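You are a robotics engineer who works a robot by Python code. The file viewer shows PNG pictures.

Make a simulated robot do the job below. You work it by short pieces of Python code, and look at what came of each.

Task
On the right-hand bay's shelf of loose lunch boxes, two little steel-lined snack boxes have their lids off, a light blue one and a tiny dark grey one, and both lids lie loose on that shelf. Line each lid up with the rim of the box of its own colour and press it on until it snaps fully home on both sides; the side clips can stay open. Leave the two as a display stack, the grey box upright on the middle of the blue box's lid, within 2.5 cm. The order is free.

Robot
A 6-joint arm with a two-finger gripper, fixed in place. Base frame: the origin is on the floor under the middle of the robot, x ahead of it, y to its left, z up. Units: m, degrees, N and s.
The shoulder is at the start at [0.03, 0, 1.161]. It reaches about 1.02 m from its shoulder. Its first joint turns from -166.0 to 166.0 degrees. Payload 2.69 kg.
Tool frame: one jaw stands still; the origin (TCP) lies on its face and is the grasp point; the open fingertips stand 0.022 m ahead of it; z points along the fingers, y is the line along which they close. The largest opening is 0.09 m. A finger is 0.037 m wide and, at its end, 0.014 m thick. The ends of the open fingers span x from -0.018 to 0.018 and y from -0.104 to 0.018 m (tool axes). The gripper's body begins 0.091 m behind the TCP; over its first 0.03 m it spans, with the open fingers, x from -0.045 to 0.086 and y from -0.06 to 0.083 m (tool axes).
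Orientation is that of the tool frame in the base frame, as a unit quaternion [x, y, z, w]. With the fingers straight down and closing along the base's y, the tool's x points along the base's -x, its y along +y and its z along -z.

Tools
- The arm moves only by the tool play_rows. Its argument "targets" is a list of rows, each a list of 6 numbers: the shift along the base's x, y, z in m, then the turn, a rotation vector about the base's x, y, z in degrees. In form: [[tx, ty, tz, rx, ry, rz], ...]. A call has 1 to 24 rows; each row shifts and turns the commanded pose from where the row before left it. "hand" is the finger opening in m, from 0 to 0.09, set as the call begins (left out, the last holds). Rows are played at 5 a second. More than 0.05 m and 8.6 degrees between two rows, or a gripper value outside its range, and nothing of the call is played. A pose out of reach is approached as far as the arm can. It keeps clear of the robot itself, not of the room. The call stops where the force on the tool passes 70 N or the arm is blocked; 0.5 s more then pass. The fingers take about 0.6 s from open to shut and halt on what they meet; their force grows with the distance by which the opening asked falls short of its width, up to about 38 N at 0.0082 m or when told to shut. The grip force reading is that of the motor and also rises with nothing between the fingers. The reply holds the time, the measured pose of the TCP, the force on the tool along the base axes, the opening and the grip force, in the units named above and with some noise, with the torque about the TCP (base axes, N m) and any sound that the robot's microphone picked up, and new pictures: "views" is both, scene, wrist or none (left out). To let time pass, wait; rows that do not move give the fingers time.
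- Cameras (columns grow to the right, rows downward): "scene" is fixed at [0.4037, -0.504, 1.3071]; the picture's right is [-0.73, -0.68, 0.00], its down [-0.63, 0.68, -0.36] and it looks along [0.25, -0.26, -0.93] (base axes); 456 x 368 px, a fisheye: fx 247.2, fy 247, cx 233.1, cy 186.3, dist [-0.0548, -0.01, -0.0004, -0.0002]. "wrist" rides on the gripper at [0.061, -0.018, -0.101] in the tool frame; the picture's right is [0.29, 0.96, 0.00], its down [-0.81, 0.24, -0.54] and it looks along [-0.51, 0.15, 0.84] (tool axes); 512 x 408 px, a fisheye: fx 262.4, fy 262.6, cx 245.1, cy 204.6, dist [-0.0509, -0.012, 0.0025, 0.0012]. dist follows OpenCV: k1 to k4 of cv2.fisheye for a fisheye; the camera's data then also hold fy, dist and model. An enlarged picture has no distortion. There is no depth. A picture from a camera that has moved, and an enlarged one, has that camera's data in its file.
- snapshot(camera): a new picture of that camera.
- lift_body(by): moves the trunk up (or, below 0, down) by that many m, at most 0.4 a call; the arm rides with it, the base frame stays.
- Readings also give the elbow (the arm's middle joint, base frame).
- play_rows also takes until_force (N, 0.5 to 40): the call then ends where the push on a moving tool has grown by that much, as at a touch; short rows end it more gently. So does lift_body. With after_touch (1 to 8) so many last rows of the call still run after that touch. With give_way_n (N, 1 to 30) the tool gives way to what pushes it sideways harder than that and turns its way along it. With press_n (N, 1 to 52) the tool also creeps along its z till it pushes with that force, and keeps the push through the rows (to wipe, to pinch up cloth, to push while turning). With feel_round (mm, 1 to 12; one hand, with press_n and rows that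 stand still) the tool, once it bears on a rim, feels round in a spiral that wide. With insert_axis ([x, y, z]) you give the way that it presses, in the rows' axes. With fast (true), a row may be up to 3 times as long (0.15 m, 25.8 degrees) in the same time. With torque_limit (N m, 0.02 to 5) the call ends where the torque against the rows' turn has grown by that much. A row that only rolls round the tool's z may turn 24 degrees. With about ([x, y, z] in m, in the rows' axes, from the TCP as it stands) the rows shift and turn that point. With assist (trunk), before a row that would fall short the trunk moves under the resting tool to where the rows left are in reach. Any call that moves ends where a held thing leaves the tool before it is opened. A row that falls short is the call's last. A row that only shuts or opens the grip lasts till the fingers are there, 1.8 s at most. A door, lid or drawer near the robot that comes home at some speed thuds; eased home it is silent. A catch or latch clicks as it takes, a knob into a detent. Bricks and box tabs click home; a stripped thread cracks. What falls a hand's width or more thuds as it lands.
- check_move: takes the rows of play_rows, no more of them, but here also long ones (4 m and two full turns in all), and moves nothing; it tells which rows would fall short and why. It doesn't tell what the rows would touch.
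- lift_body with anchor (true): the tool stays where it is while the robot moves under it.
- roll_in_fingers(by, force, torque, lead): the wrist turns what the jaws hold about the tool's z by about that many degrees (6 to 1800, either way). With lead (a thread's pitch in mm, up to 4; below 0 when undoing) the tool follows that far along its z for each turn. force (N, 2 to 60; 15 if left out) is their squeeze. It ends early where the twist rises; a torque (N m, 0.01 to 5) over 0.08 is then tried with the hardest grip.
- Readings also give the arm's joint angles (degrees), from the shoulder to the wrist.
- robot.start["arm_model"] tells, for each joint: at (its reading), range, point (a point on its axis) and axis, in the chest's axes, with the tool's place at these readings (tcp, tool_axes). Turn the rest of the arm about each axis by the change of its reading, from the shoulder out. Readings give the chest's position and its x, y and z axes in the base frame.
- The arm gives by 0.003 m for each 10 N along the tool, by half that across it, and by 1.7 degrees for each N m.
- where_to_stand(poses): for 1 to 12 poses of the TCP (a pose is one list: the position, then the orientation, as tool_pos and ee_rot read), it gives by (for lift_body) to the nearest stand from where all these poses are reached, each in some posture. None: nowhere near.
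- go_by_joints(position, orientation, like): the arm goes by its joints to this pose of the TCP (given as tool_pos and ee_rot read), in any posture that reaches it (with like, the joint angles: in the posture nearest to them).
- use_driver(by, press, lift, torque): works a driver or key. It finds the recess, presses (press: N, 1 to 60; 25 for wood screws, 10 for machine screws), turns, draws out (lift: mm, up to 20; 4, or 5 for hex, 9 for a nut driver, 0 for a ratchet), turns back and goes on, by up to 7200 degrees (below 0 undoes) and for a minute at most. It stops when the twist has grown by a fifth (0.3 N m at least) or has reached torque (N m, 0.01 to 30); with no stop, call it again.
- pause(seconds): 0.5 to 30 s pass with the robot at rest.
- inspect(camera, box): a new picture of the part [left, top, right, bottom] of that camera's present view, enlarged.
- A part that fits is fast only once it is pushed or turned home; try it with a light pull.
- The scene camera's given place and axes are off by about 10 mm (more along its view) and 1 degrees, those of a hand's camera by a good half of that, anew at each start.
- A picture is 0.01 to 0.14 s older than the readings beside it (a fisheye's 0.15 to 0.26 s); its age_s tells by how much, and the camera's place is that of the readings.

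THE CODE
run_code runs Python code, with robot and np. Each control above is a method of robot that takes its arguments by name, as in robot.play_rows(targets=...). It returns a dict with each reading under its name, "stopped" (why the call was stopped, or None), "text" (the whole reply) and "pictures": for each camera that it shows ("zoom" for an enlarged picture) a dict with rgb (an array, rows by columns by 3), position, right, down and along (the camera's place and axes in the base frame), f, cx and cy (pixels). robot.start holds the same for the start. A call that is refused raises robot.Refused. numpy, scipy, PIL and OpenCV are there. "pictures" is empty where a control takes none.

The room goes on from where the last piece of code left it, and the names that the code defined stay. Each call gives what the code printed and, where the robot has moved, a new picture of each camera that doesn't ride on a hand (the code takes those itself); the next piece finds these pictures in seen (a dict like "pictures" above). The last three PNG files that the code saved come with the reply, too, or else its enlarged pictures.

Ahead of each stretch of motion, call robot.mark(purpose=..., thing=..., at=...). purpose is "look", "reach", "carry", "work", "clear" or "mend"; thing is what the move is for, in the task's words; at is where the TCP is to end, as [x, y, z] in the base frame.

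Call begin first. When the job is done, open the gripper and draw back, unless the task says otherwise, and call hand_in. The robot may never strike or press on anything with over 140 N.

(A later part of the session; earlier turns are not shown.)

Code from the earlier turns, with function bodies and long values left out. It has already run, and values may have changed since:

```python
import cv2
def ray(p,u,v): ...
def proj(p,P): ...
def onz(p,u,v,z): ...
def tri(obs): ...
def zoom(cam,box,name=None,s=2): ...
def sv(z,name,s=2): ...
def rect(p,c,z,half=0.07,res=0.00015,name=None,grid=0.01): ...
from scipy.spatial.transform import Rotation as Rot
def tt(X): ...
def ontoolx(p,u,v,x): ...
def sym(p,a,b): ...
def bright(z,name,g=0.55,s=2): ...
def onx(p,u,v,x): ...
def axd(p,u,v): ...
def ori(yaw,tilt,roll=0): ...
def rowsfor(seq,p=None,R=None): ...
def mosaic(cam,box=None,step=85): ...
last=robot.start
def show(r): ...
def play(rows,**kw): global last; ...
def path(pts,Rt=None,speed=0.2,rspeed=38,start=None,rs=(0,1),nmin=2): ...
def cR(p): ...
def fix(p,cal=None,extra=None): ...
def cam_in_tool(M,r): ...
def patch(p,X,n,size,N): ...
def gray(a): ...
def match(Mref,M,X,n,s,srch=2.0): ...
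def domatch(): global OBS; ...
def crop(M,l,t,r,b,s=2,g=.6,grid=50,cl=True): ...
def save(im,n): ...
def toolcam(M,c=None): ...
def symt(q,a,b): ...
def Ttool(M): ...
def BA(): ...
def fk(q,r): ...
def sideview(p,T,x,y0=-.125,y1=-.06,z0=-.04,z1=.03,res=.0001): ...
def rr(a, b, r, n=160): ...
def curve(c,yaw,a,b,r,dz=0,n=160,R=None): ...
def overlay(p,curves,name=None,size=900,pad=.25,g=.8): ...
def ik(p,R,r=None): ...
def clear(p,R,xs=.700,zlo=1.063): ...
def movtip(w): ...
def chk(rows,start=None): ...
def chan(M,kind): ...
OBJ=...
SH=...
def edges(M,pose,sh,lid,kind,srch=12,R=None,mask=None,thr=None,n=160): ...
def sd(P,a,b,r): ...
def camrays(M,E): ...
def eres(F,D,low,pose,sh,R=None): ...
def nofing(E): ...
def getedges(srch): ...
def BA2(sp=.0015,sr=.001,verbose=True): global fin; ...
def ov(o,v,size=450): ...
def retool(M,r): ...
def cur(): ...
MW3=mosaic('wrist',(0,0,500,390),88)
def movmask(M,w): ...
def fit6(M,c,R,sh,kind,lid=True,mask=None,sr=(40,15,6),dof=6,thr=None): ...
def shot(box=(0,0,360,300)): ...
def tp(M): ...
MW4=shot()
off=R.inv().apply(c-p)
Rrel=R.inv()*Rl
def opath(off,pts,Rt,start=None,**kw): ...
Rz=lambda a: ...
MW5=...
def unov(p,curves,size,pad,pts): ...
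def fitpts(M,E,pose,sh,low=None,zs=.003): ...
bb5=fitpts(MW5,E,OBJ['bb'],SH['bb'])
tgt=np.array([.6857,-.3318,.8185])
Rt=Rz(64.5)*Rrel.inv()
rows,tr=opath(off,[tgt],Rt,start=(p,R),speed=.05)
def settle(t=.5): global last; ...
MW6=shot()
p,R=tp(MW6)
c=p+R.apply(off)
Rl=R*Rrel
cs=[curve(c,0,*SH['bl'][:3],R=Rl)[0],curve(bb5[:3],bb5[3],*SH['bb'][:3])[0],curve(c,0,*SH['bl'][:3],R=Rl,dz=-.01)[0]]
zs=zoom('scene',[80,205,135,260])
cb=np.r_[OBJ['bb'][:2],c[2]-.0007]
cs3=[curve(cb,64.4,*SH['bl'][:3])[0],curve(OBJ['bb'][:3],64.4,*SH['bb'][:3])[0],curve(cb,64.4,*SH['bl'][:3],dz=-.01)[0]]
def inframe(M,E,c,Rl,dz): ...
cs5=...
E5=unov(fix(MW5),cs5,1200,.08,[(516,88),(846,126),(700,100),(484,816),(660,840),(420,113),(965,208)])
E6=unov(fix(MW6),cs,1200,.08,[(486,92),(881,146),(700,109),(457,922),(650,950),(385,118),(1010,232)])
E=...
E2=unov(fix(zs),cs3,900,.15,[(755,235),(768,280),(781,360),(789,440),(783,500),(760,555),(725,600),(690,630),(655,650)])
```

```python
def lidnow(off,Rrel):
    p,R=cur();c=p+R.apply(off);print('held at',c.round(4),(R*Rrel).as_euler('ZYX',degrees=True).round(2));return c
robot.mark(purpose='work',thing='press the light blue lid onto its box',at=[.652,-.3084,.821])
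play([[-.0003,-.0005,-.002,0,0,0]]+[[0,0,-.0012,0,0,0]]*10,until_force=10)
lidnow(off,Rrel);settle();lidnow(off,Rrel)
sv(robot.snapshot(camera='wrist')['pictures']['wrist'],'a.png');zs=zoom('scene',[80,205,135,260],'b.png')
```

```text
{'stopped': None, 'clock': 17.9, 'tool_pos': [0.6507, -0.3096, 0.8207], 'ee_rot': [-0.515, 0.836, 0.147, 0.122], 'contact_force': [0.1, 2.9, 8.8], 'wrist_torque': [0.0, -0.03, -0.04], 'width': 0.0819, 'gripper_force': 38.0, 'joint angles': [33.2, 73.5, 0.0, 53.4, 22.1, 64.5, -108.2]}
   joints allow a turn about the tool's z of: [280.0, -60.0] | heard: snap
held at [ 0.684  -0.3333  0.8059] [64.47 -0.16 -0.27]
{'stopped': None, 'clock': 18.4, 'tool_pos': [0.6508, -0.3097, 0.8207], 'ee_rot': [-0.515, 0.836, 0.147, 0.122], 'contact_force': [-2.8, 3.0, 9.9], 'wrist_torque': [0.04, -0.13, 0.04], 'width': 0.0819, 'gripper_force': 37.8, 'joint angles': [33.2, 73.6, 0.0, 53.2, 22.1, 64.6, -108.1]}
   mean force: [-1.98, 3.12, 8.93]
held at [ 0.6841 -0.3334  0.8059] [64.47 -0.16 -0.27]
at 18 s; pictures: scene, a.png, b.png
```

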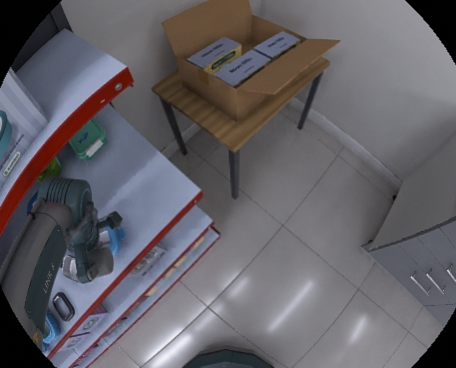

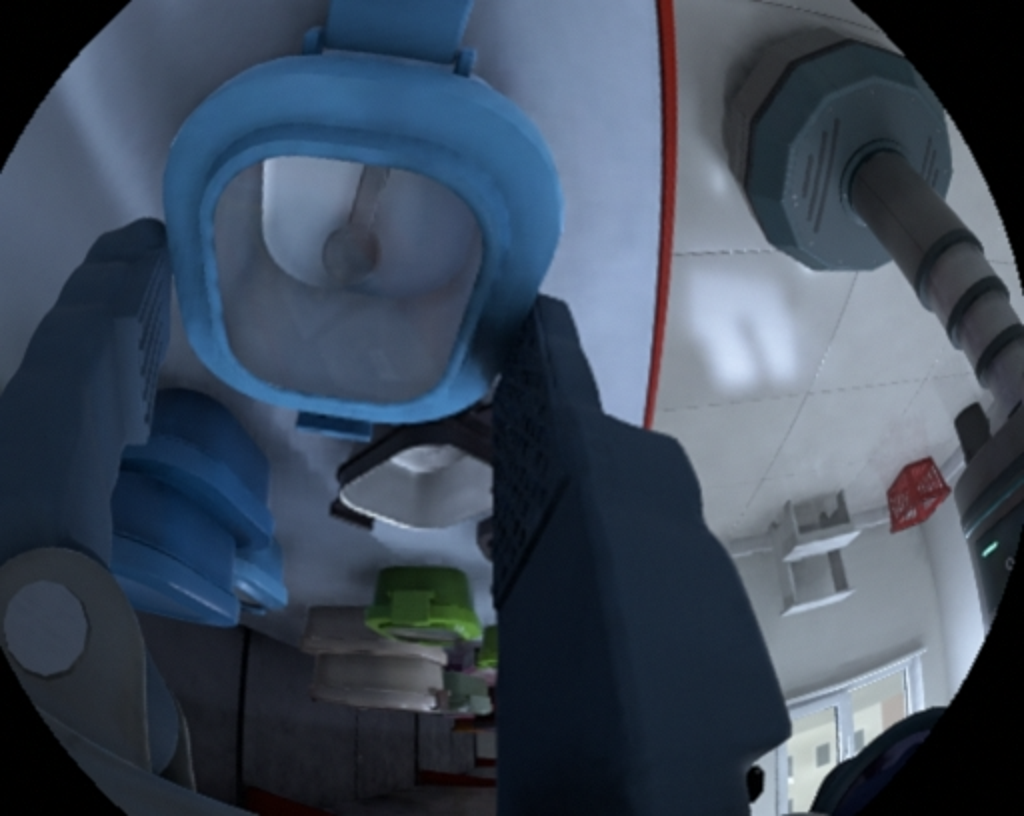

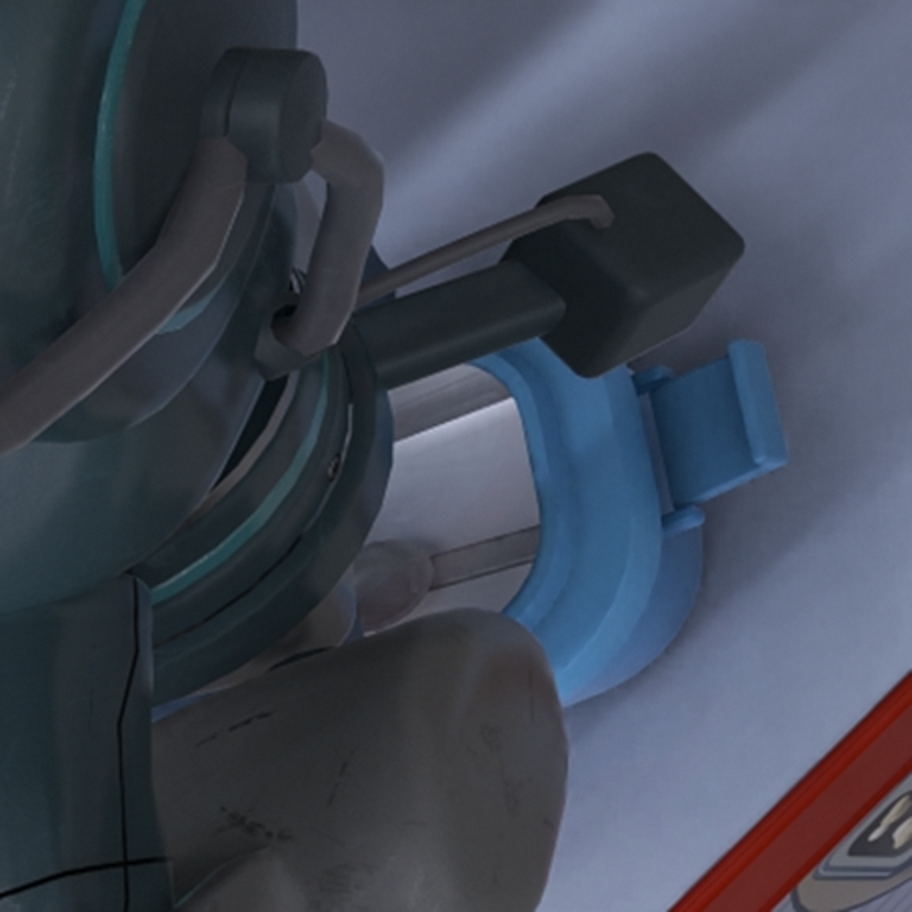

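```python
ux=Rz(64.5).apply([1,0,0])
def cop(r,rz=-.022):
    F=np.array(r.get('mean force',r['contact_force']));T=np.array(r['wrist_torque']);return np.array([(rz*F[0]-T[1])/F[2],(T[0]+rz*F[1])/F[2],0])
play([np.r_[0,0.0001,-.001,ux*.4]]*5+[[0]*6]*2,until_force=25)
c=lidnow(off,Rrel);print('cop in lid frame',Rz(-64.5).apply(cop(last)+cur()[0]-c).round(3))
sv(robot.snapshot(camera='wrist')['pictures']['wrist'],'a.png');zs=zoom('scene',[80,205,135,260],'b.png')
```

```text
{'stopped': None, 'clock': 19.9, 'tool_pos': [0.6502, -0.3102, 0.8201], 'ee_rot': [-0.517, 0.834, 0.15, 0.119], 'contact_force': [-2.9, 4.3, 19.9], 'wrist_torque': [-0.39, -0.66, 0.02], 'width': 0.0819, 'gripper_force': 38.0, 'joint angles': [33.2, 74.4, 0.0, 51.7, 21.8, 65.6, -108.0]}
   mean force: [-4.31, 3.7, 18.9] | joints allow a turn about the tool's z of: [270.0, -60.0]
held at [ 0.6836 -0.3336  0.805 ] [64.87 -0.09  0.15]
cop in lid frame [ 0.001 -0.007  0.015]
at 20 s; pictures: scene, a.png, b.png
```

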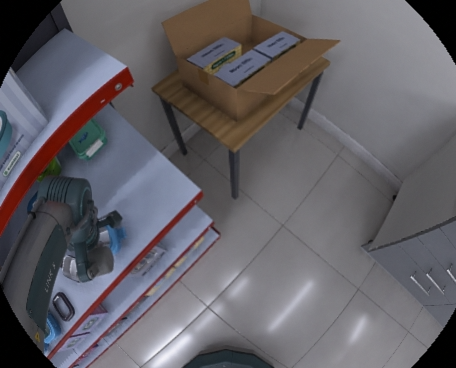

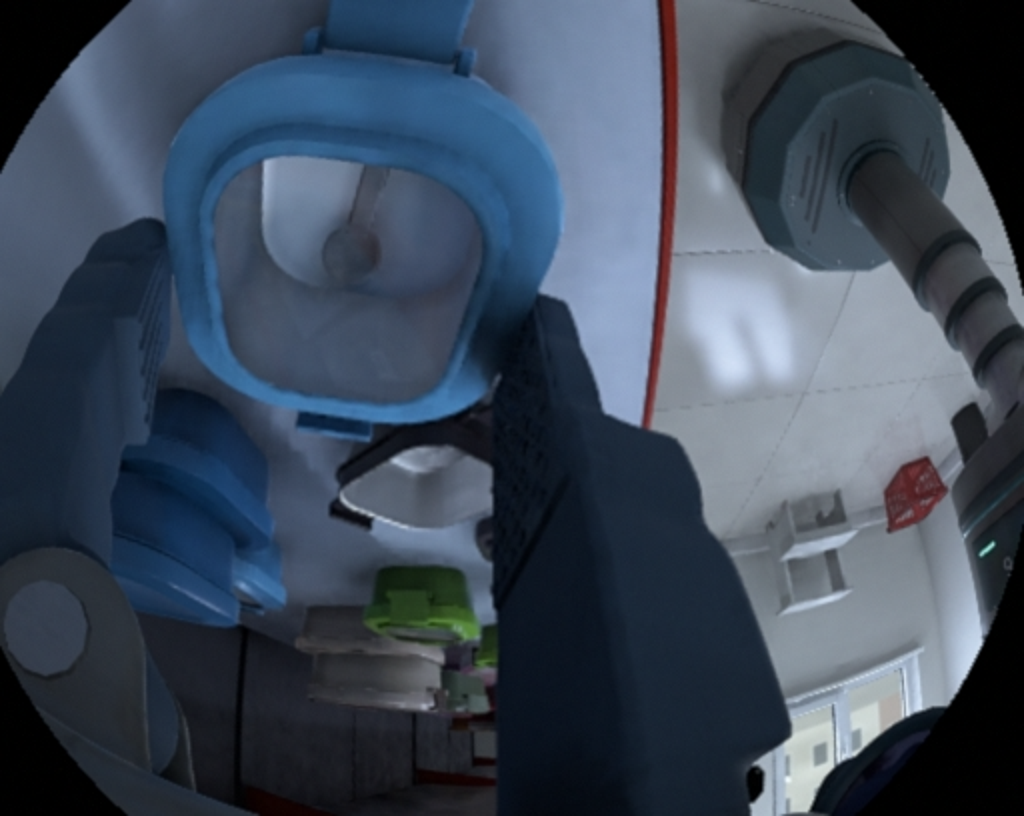

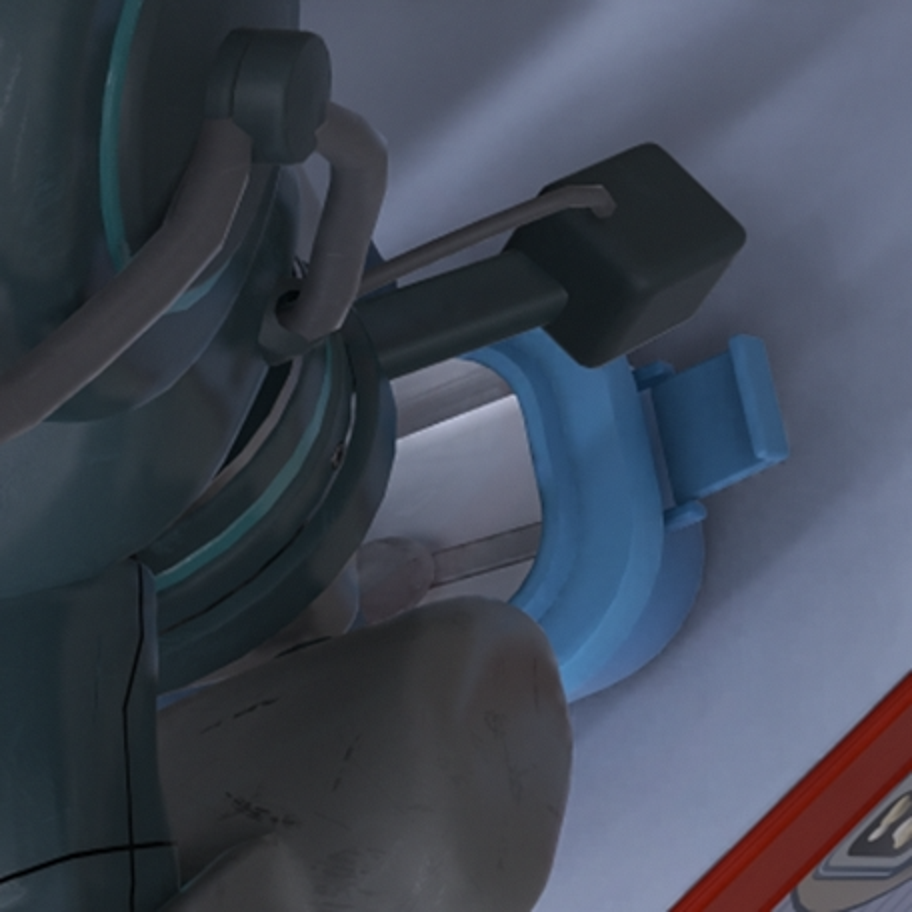

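```python
MW7=shot()
robot.mark(purpose='work',thing='light pull on the light blue lid to check its fit',at=[.651,-.310,.825])
play([np.r_[0,0,.0035,-ux*1.]]*2+[[0,0,.002,0,0,0]]*2+[[0]*6]*3)
lidnow(off,Rrel)
MW8=shot()
save(np.hstack([cv2.resize(M['rgb'][0:1200,300:1500],(650,650),interpolation=cv2.INTER_AREA) for M in(MW7,MW8)]),'a.png')
def shift(A,B,u,v,h=40,s=25):
    T=gray(A['rgb'][v-h:v+h,u-h:u+h]);S=gray(B['rgb'][v-h-s:v+h+s,u-h-s:u+h+s]);c=cv2.matchTemplate(S,T,cv2.TM_CCOEFF_NORMED);i,j=np.unravel_index(c.argmax(),c.shape);return int(j-s),int(i-s),round(float(c.max()),2)
print([shift(MW7,MW8,*uv) for uv in[(785,100),(1165,150),(920,570),(755,1060),(915,1080)]])
zs=zoom('scene',[80,205,135,260],'b.png')
```

```text
rot diff [ 0.08 -0.14  0.08] pos diff [-0.0013 -0.     -0.0013]
{'stopped': None, 'clock': 21.4, 'tool_pos': [0.651, -0.3082, 0.8244], 'ee_rot': [-0.518, 0.834, 0.15, 0.119], 'contact_force': [0.4, -0.4, -0.3], 'wrist_torque': [0.01, 0.01, -0.01], 'width': 0.0819, 'gripper_force': 38.1, 'joint angles': [33.1, 73.0, 0.0, 53.7, 21.9, 64.9, -108.2]}
   mean force: [-0.26, -0.11, -0.22] | joints allow a turn about the tool's z of: [280.0, -60.0] | heard: pop
held at [ 0.6844 -0.3316  0.8093] [64.97 -0.09  0.13]
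rot diff [-0.02 -0.04 -0.11] pos diff [-0.0024 -0.001  -0.0001]
[(7, -19, 0.97), (-3, -20, 0.97), (1, -24, 0.99), (-4, -9, 0.67), (-25, 22, 0.69)]
at 21 s; pictures: scene, a.png, b.png
```

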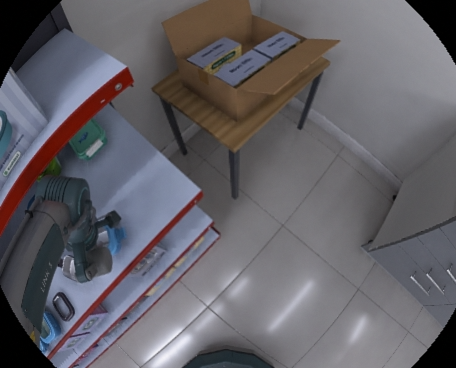

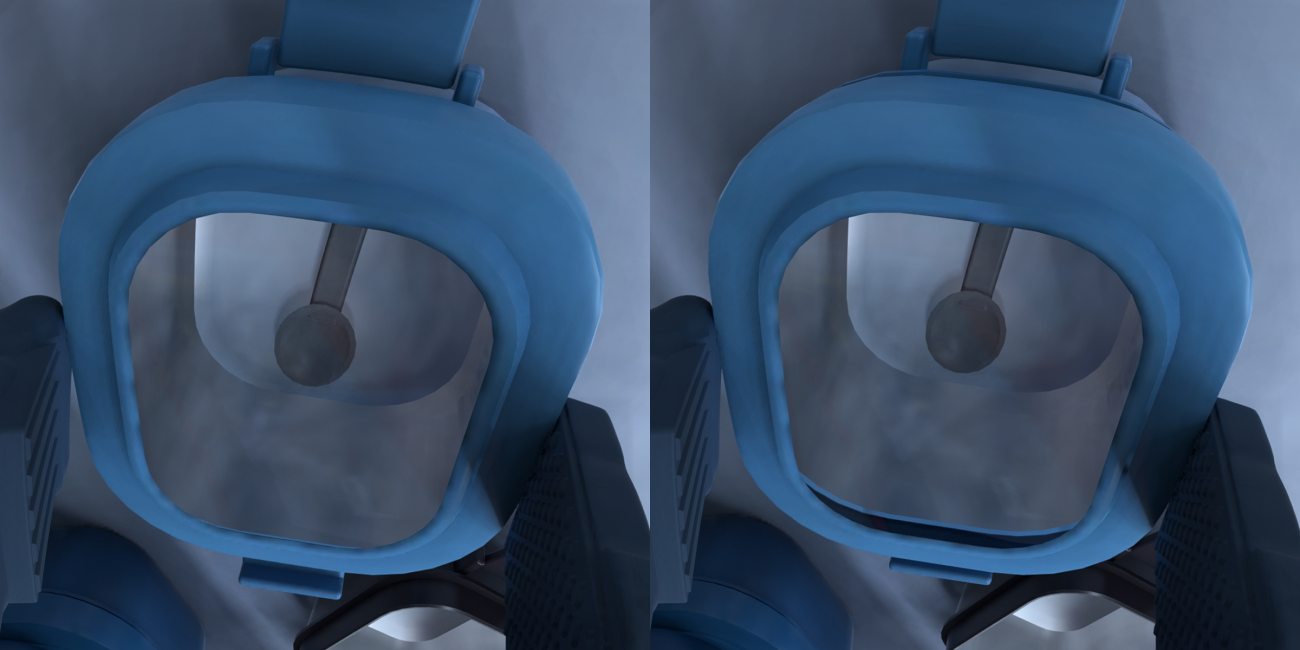

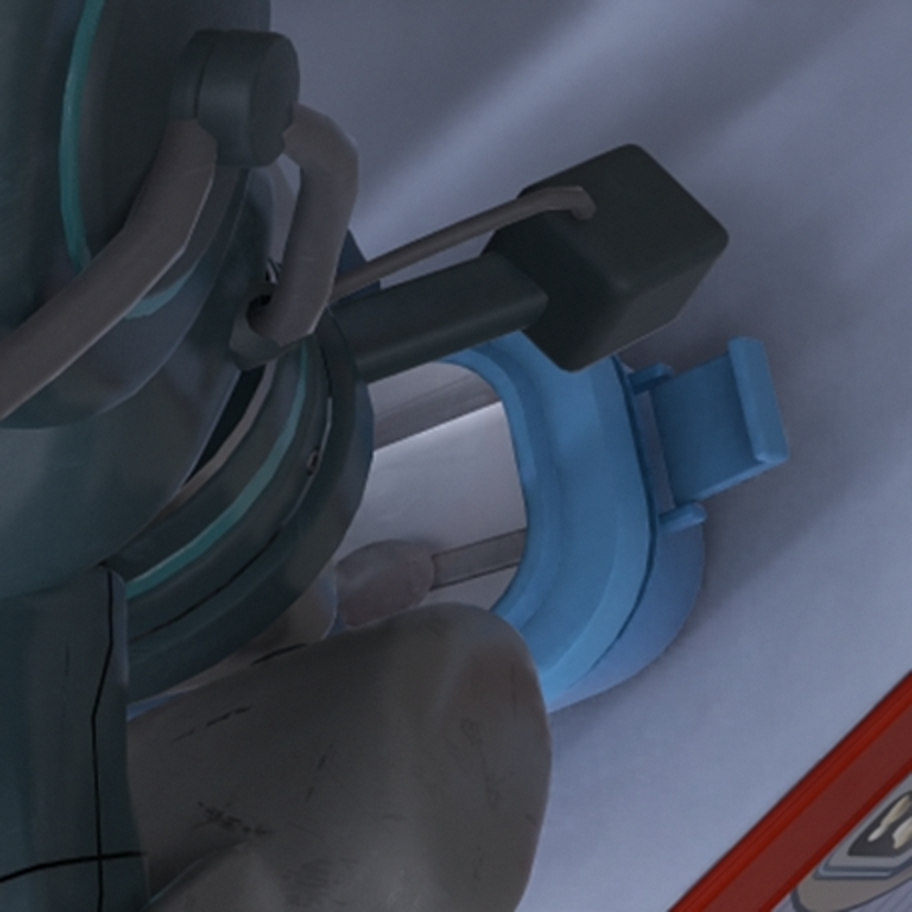

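```python
bb=OBJ['bb']
cs=[curve(bb[:3],bb[3],*SH['bb'][:3])[0],curve(bb[:3],bb[3],*(SH['bb'][:3]+.0007),dz=-.009)[0],curve(bb[:3],bb[3],*(SH['bb'][:3]+.0035),dz=-.009)[0]]
overlay(fix(MW3),cs,'a.png',size=1100,pad=.3,g=.6)
save(np.vstack([crop(M,650,30,1300,260,2,grid=50) for M in(MW7,MW8,MW6)]),'b.png')
save(np.vstack([crop(M,550,880,1200,1120,2,grid=50) for M in(MW7,MW8,MW6)]),'c.png')
```

```text
at 21 s; pictures: a.png, b.png, c.png
```

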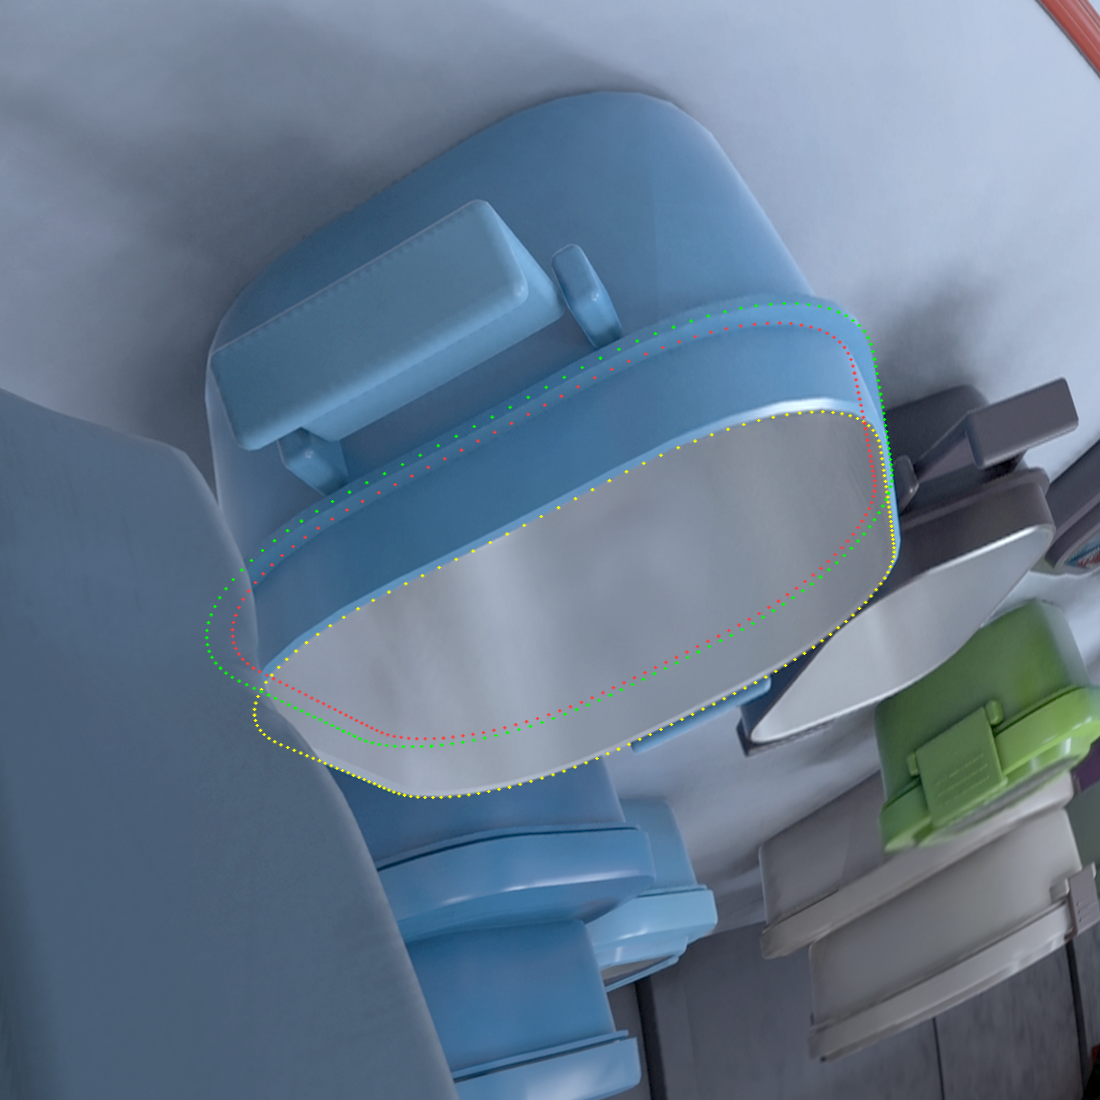

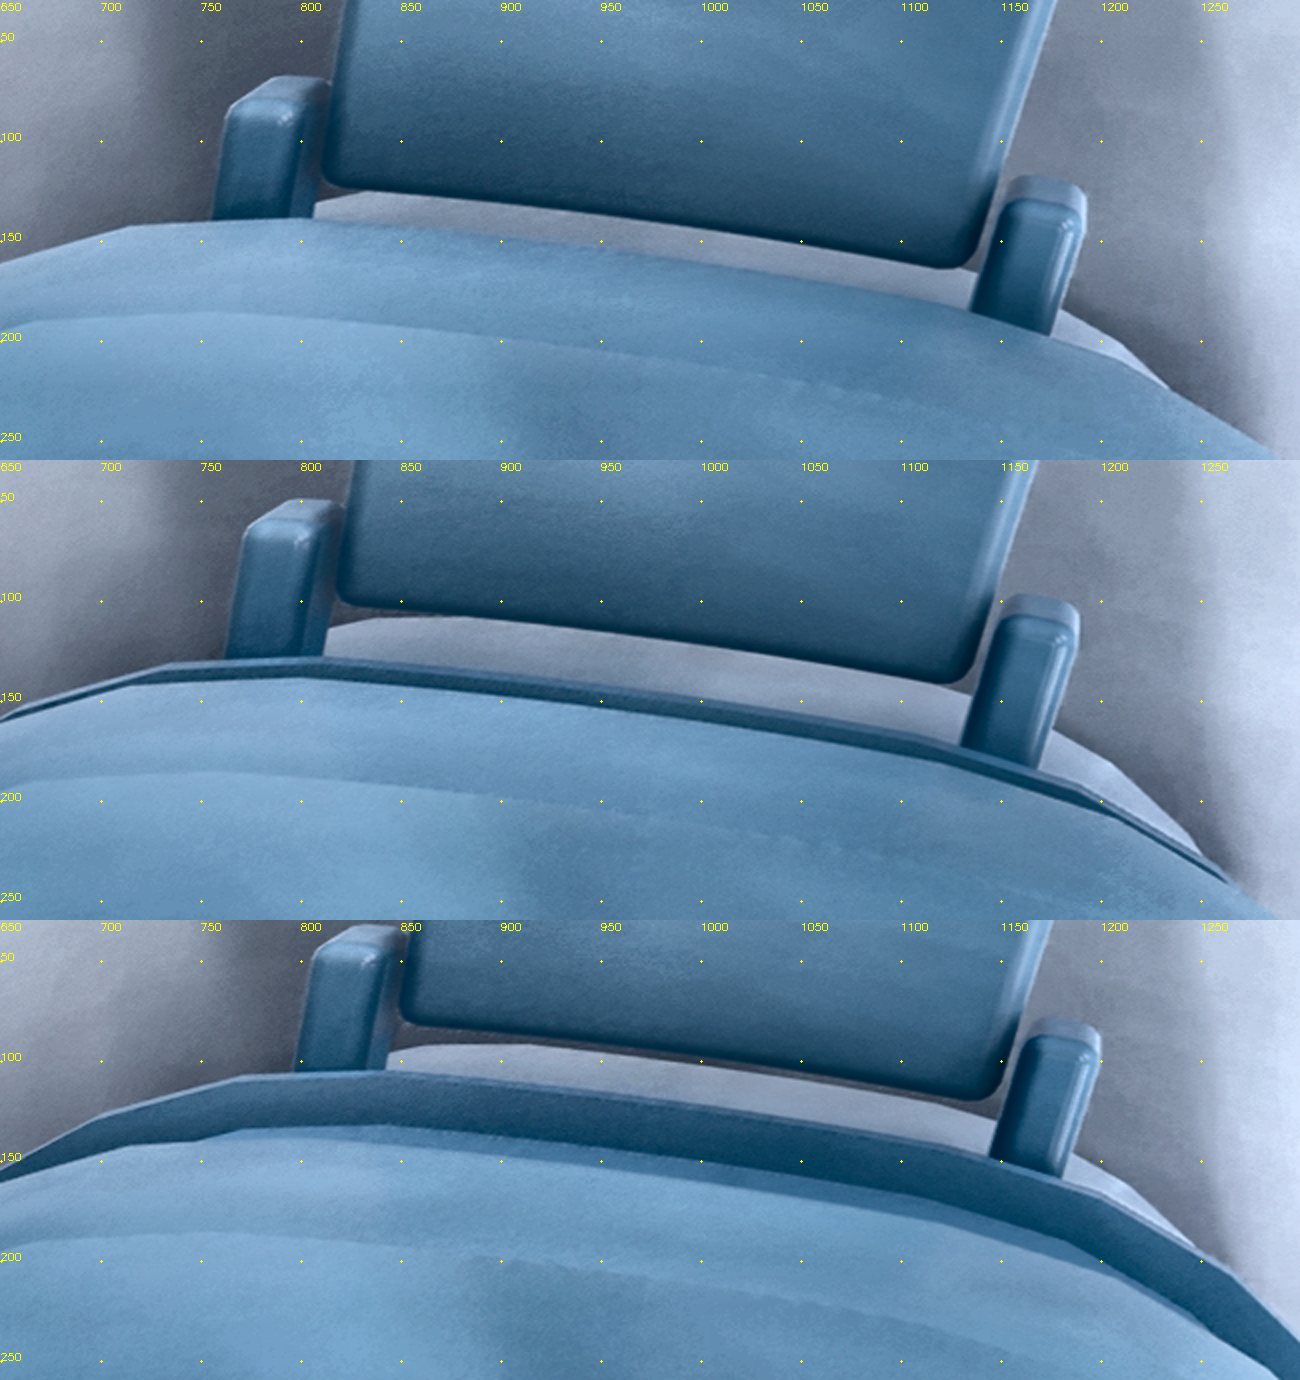

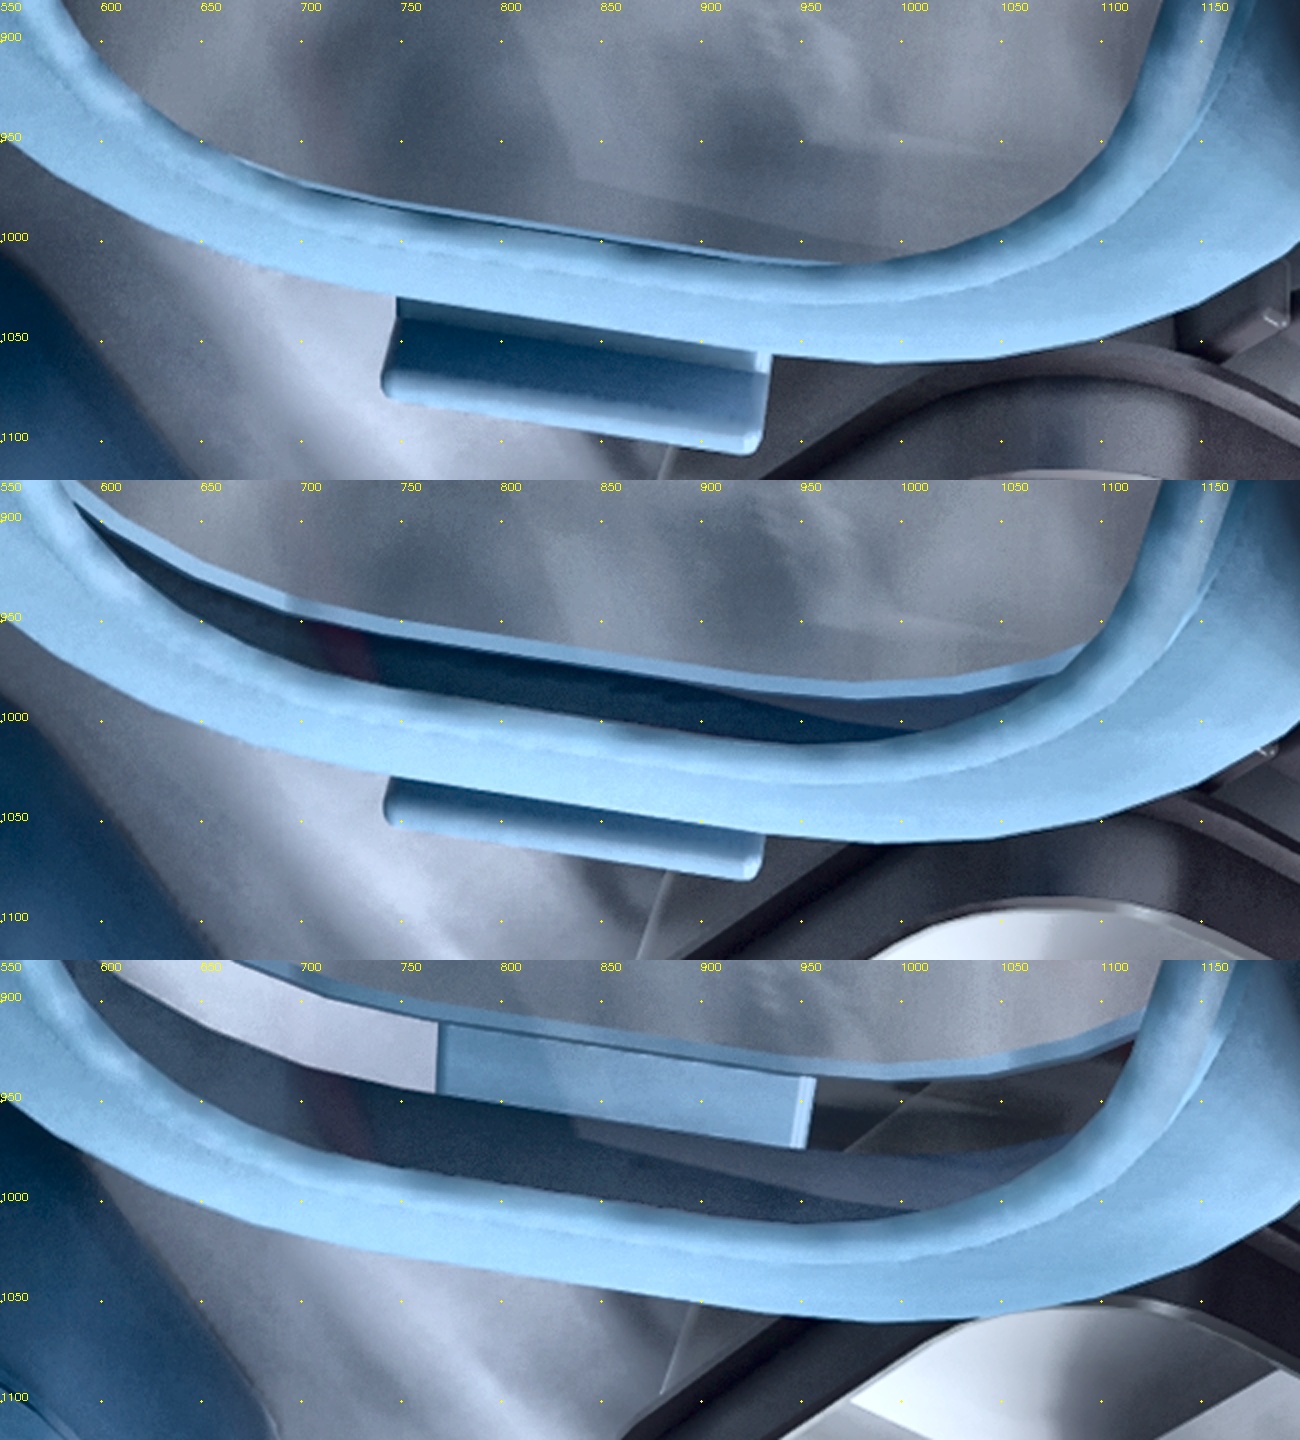

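```python
def lidcam(M,off,Rrel):
    q=toolcam(M);q['position']=Rrel.inv().apply(q['position']-off)
    for k in('right','down','along'): q[k]=Rrel.inv().apply(q[k])
    return q
q=lidcam(MW7,off,Rrel);print(q['position'])
FE={'W7':dict(l1=(763,87),l2=(1193,138),c1=(740,1072),c2=(931,1098),rim=(800,988)),
    'W8':dict(l1=(770,68),l2=(1189,117),c1=(741,1045),c2=(929,1071),rim=(800,962)),
    'W6':dict(l1=(805,50),l2=(1201,98),rim=(800,913))}
for k,f in FE.items():
    for h in {'W7':(0,.001,.002,.003),'W8':(.004,.005,.006),'W6':(.0125,.0135,.0145)}[k]:
        a,b=onz(q,*f['l1'],-h-.0125),onz(q,*f['l2'],-h-.0125);s=f'{k} h={h} lugs mid {((a+b)/2)[:2].round(4)} w {np.linalg.norm(a-b):.4f} rim {onz(q,*f["rim"],-h)[0]:.4f}'
        if 'c1' in f: a,b=onz(q,*f['c1'],-h-.008),onz(q,*f['c2'],-h-.008);s+=f' clip {((a+b)/2)[:2].round(4)} w {np.linalg.norm(a-b):.4f}'
        print(s)
print('skirt inner',onz(q,800,951,-.010))
```

```text
[-0.07676662  0.01072933  0.0840195 ]
W7 h=0 lugs mid [-0.0526  0.    ] w 0.0324 rim 0.0396 clip [ 0.0711 -0.0003] w 0.0261
W7 h=0.001 lugs mid [-0.0523 -0.0001] w 0.0327 rim 0.0410 clip [ 0.0727 -0.0004] w 0.0264
W7 h=0.002 lugs mid [-0.0521 -0.0002] w 0.0331 rim 0.0424 clip [ 0.0743 -0.0005] w 0.0267
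W7 h=0.003 lugs mid [-0.0518 -0.0003] w 0.0334 rim 0.0438 clip [ 0.0759 -0.0006] w 0.0270
W8 h=0.004 lugs mid [-0.0533 -0.0007] w 0.0327 rim 0.0403 clip [ 0.0708 -0.001 ] w 0.0260
W8 h=0.005 lugs mid [-0.0531 -0.0008] w 0.0330 rim 0.0416 clip [ 0.0723 -0.0011] w 0.0263
W8 h=0.006 lugs mid [-0.0528 -0.0009] w 0.0333 rim 0.0429 clip [ 0.0739 -0.0012] w 0.0266
W6 h=0.0125 lugs mid [-0.0533 -0.    ] w 0.0331 rim 0.0423
W6 h=0.0135 lugs mid [-0.0531 -0.0001] w 0.0334 rim 0.0435
W6 h=0.0145 lugs mid [-0.0529 -0.0002] w 0.0337 rim 0.0447
skirt inner [ 0.04614922 -0.00550318 -0.01      ]
at 21 s; pictures: none, as the robot has not moved
```

```python
robot.mark(purpose='work',thing='press the light blue lid home again',at=[.651,-.309,.819])
rows=[[.0003,-.0003,.004,0,0,0]]*2+[[0,0,-.003,0,0,0]]*3+[[0,0,-.002,0,0,0]]+[np.r_[-.00006,.00025,-.001,ux*.24]]*11+[[0]*6]*2
play(rows,until_force=38)
c=lidnow(off,Rrel);print('cop in lid frame',Rz(-64.5).apply(cop(last)+cur()[0]-c).round(3))
MW9=shot()
print([shift(MW7,MW9,*uv,h=h) for uv,h in[((785,95),30),((1165,140),30),((920,570),40),((750,1065),25),((920,1090),25),((700,150),30)]])
save(np.hstack([cv2.resize(M['rgb'][0:1200,300:1500],(650,650),interpolation=cv2.INTER_AREA) for M in(MW7,MW9)]),'a.png')
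zs=zoom('scene',[80,205,135,260],'b.png')
```

```text
{'stopped': None, 'clock': 25.4, 'tool_pos': [0.6516, -0.3096, 0.8216], 'ee_rot': [-0.517, 0.835, 0.148, 0.118], 'contact_force': [-6.1, 3.1, 23.2], 'wrist_torque': [-0.49, -1.01, -0.01], 'width': 0.0819, 'gripper_force': 37.8, 'joint angles': [33.0, 74.5, 0.0, 51.4, 21.5, 65.7, -107.5]}
   mean force: [-4.83, 2.91, 22.82] | joints allow a turn about the tool's z of: [270.0, -60.0] | heard: snap
held at [ 0.6849 -0.3331  0.8066] [64.8   0.14  0.03]
cop in lid frame [ 0.006 -0.014  0.015]
rot diff [ 0.06  0.13 -0.05] pos diff [-0.001  -0.0008  0.0004]
[(3, -1, 0.99), (2, 0, 1.0), (1, 0, 1.0), (2, 1, 1.0), (2, 1, 1.0), (-1, 0, 1.0)]
at 25 s; pictures: scene, a.png, b.png
```

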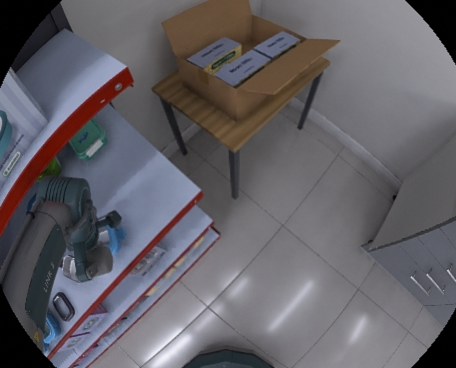

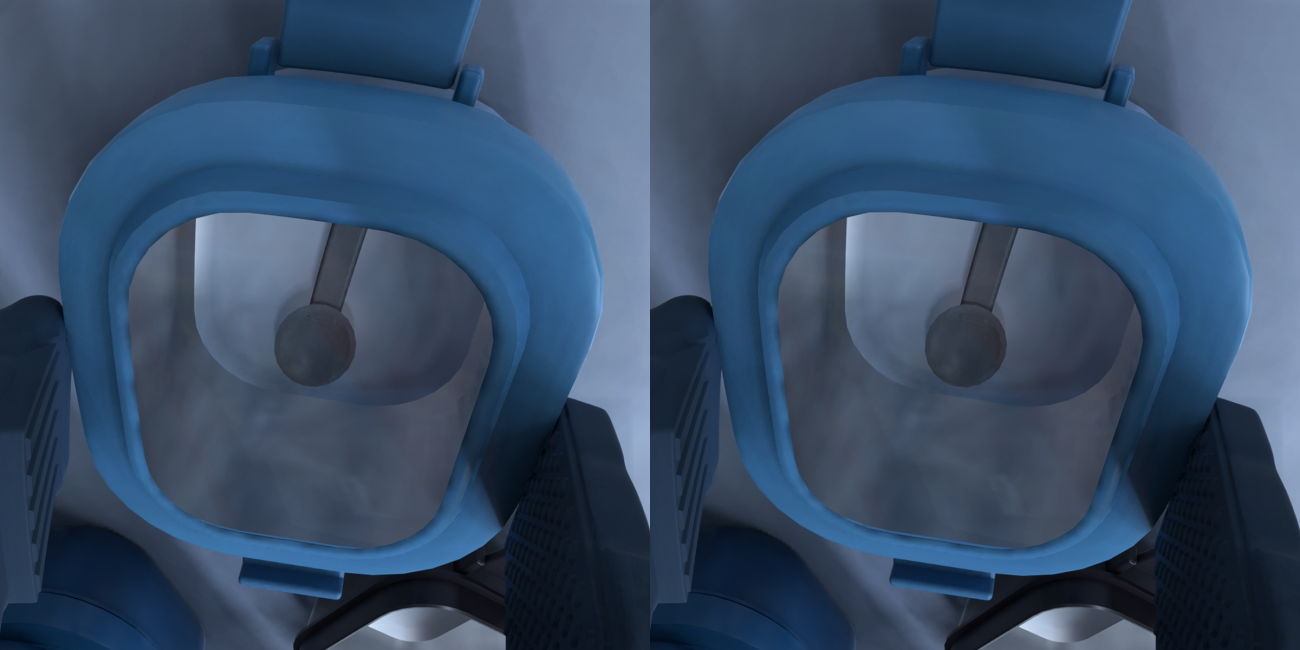

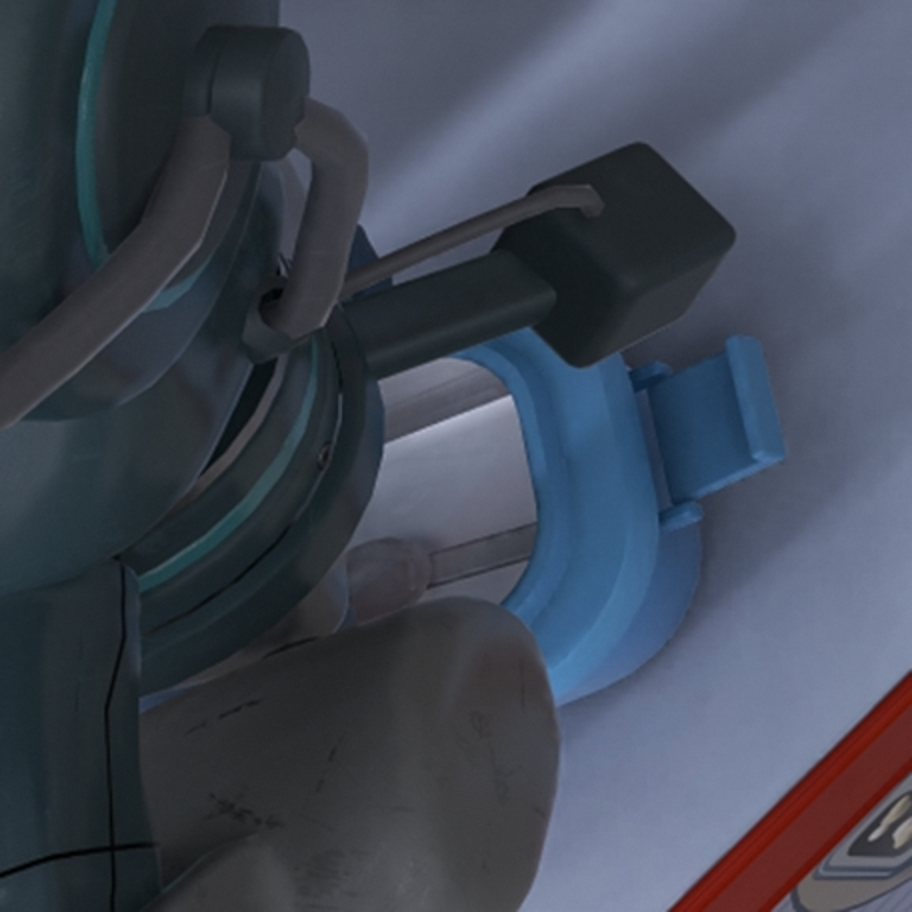

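```python
play([np.r_[-.00014,.00027,-.001,ux*.14]]*8+[[0]*6]*3,until_force=27)
c=lidnow(off,Rrel);print('cop in lid frame',Rz(-64.5).apply(cop(last)+cur()[0]-c).round(3))
MW10=shot()
FT=[((785,95),30),((1165,140),30),((920,570),40),((750,1065),25),((920,1090),25),((700,150),30)]
print([shift(MW9,MW10,*uv,h=h,s=35) for uv,h in FT])
save(np.hstack([cv2.resize(M['rgb'][0:1200,300:1500],(650,650),interpolation=cv2.INTER_AREA) for M in(MW9,MW10)]),'a.png')
zs=zoom('scene',[80,205,135,260],'b.png')
```

```text
{'stopped': None, 'clock': 27.8, 'tool_pos': [0.6515, -0.309, 0.8209], 'ee_rot': [-0.516, 0.836, 0.149, 0.115], 'contact_force': [-3.5, 0.2, 37.0], 'wrist_torque': [-0.77, -1.15, -0.01], 'width': 0.0819, 'gripper_force': 38.2, 'joint angles': [32.9, 74.9, 0.0, 50.6, 21.1, 66.0, -106.8]}
   mean force: [-3.05, 0.16, 37.83] | joints allow a turn about the tool's z of: [270.0, -60.0]
held at [ 0.6847 -0.3326  0.8057] [64.71  0.38  0.33]
cop in lid frame [0.002 0.002 0.015]
rot diff [-0.07 -0.07 -0.07] pos diff [-0.0021 -0.0007 -0.0013]
[(-1, 1, 0.99), (-1, 2, 1.0), (-2, 3, 1.0), (-1, 5, 1.0), (-1, 5, 0.99), (-2, 1, 1.0)]
at 28 s; pictures: scene, a.png, b.png
```

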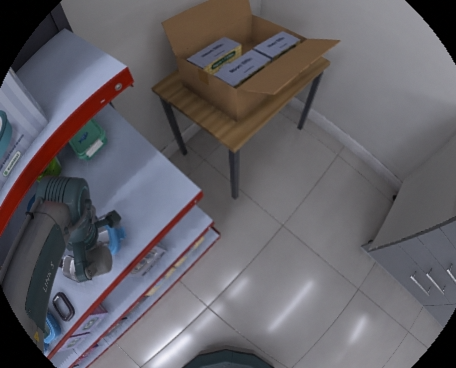

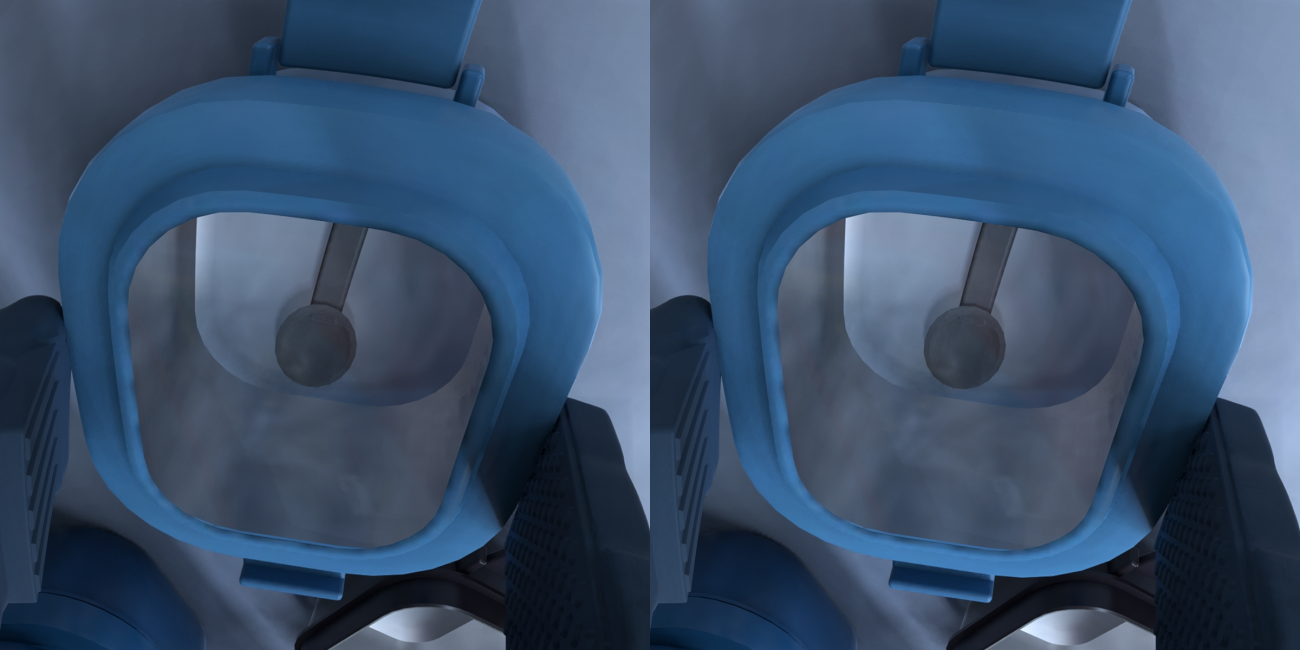

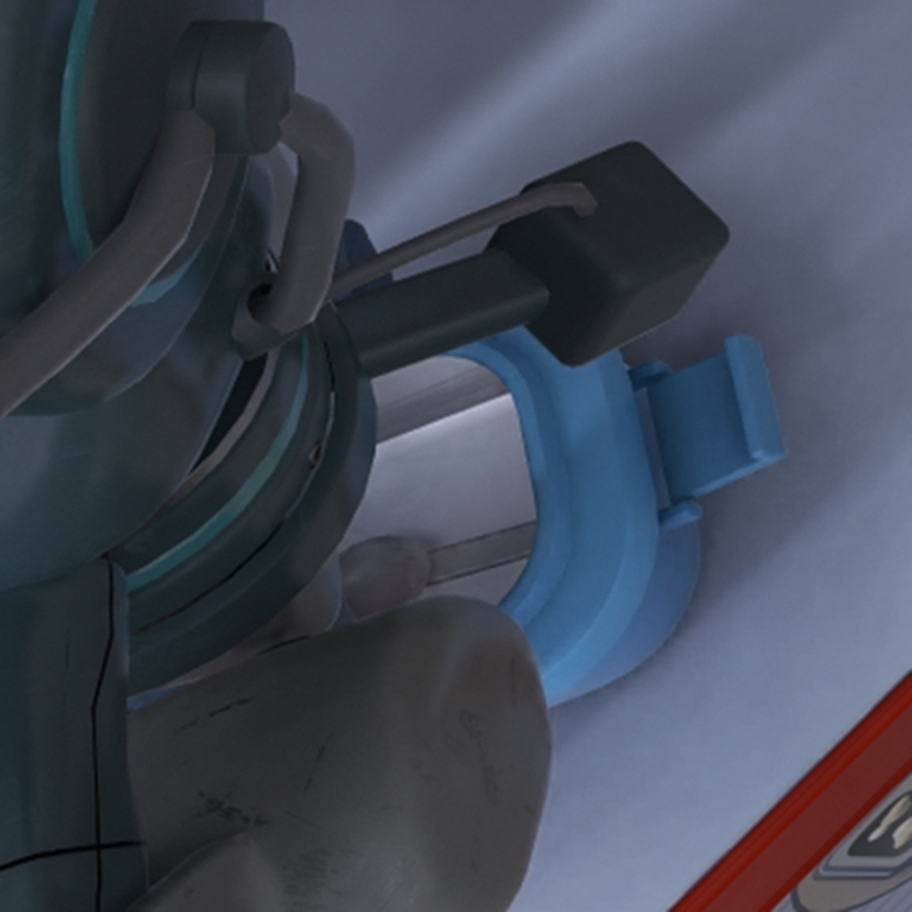

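```python
save(np.vstack([crop(MW5,700,0,1350,230,2),crop(MW5,600,740,1250,960,2),crop(MW10,650,30,1300,260,2),crop(MW10,550,900,1200,1120,2)]),'a.png')
for M in (MW4,MW6,MW7,MW8,MW9,MW10):
    p,R=tp(M);c=p+R.apply(off)
    print([shift(MW6,M,*uv,h=25,s=10) for uv in[(580,440),(1170,500),(600,900),(1070,980)]],(R*Rrel).as_euler('ZYX',degrees=True).round(2),(Rot.from_quat(M['r']['ee_rot'])*Rrel).as_euler('ZYX',degrees=True).round(2),M['r']['chest position'])
zs=zoom('scene',[104,222,132,254]);bright(zs,'b.png',.8)
zs=zoom('scene',[25,300,70,345]);bright(zs,'c.png',.8)
```

```text
[(10, 9, -0.08), (-10, -1, 0.88), (1, 0, 0.68), (1, 0, 0.98)] [ 0.02 -0.23  0.03] [ 0.07 -0.23 -0.07] [0.0053, -0.0032, 1.1607]
[(0, 0, 1.0), (0, 0, 1.0), (0, 0, 1.0), (0, 0, 1.0)] [64.5  -0.03 -0.02] [64.41  0.02 -0.12] [0.0055, -0.0027, 1.1607]
[(0, 0, 0.97), (1, 0, 1.0), (-2, -2, 0.71), (7, 8, 0.91)] [64.96 -0.23  0.06] [64.87 -0.09  0.15] [0.0013, -0.0014, 1.1604]
[(-2, 1, 0.97), (1, 1, 1.0), (5, 10, 0.55), (10, 7, 0.81)] [64.86 -0.09  0.09] [64.97 -0.09  0.13] [0.0038, -0.0017, 1.1592]
[(-2, 0, 0.97), (0, -1, 1.0), (-2, 0, 0.73), (8, 8, 0.9)] [64.76  0.15  0.17] [64.8   0.14  0.03] [0.0014, -0.0012, 1.1603]
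[(-1, 0, 0.97), (1, -2, 1.0), (-4, 3, 0.72), (8, 10, 0.9)] [64.64  0.41  0.24] [64.71  0.38  0.33] [0.0005, -0.0005, 1.1603]
at 28 s; pictures: a.png, b.png, c.png
```

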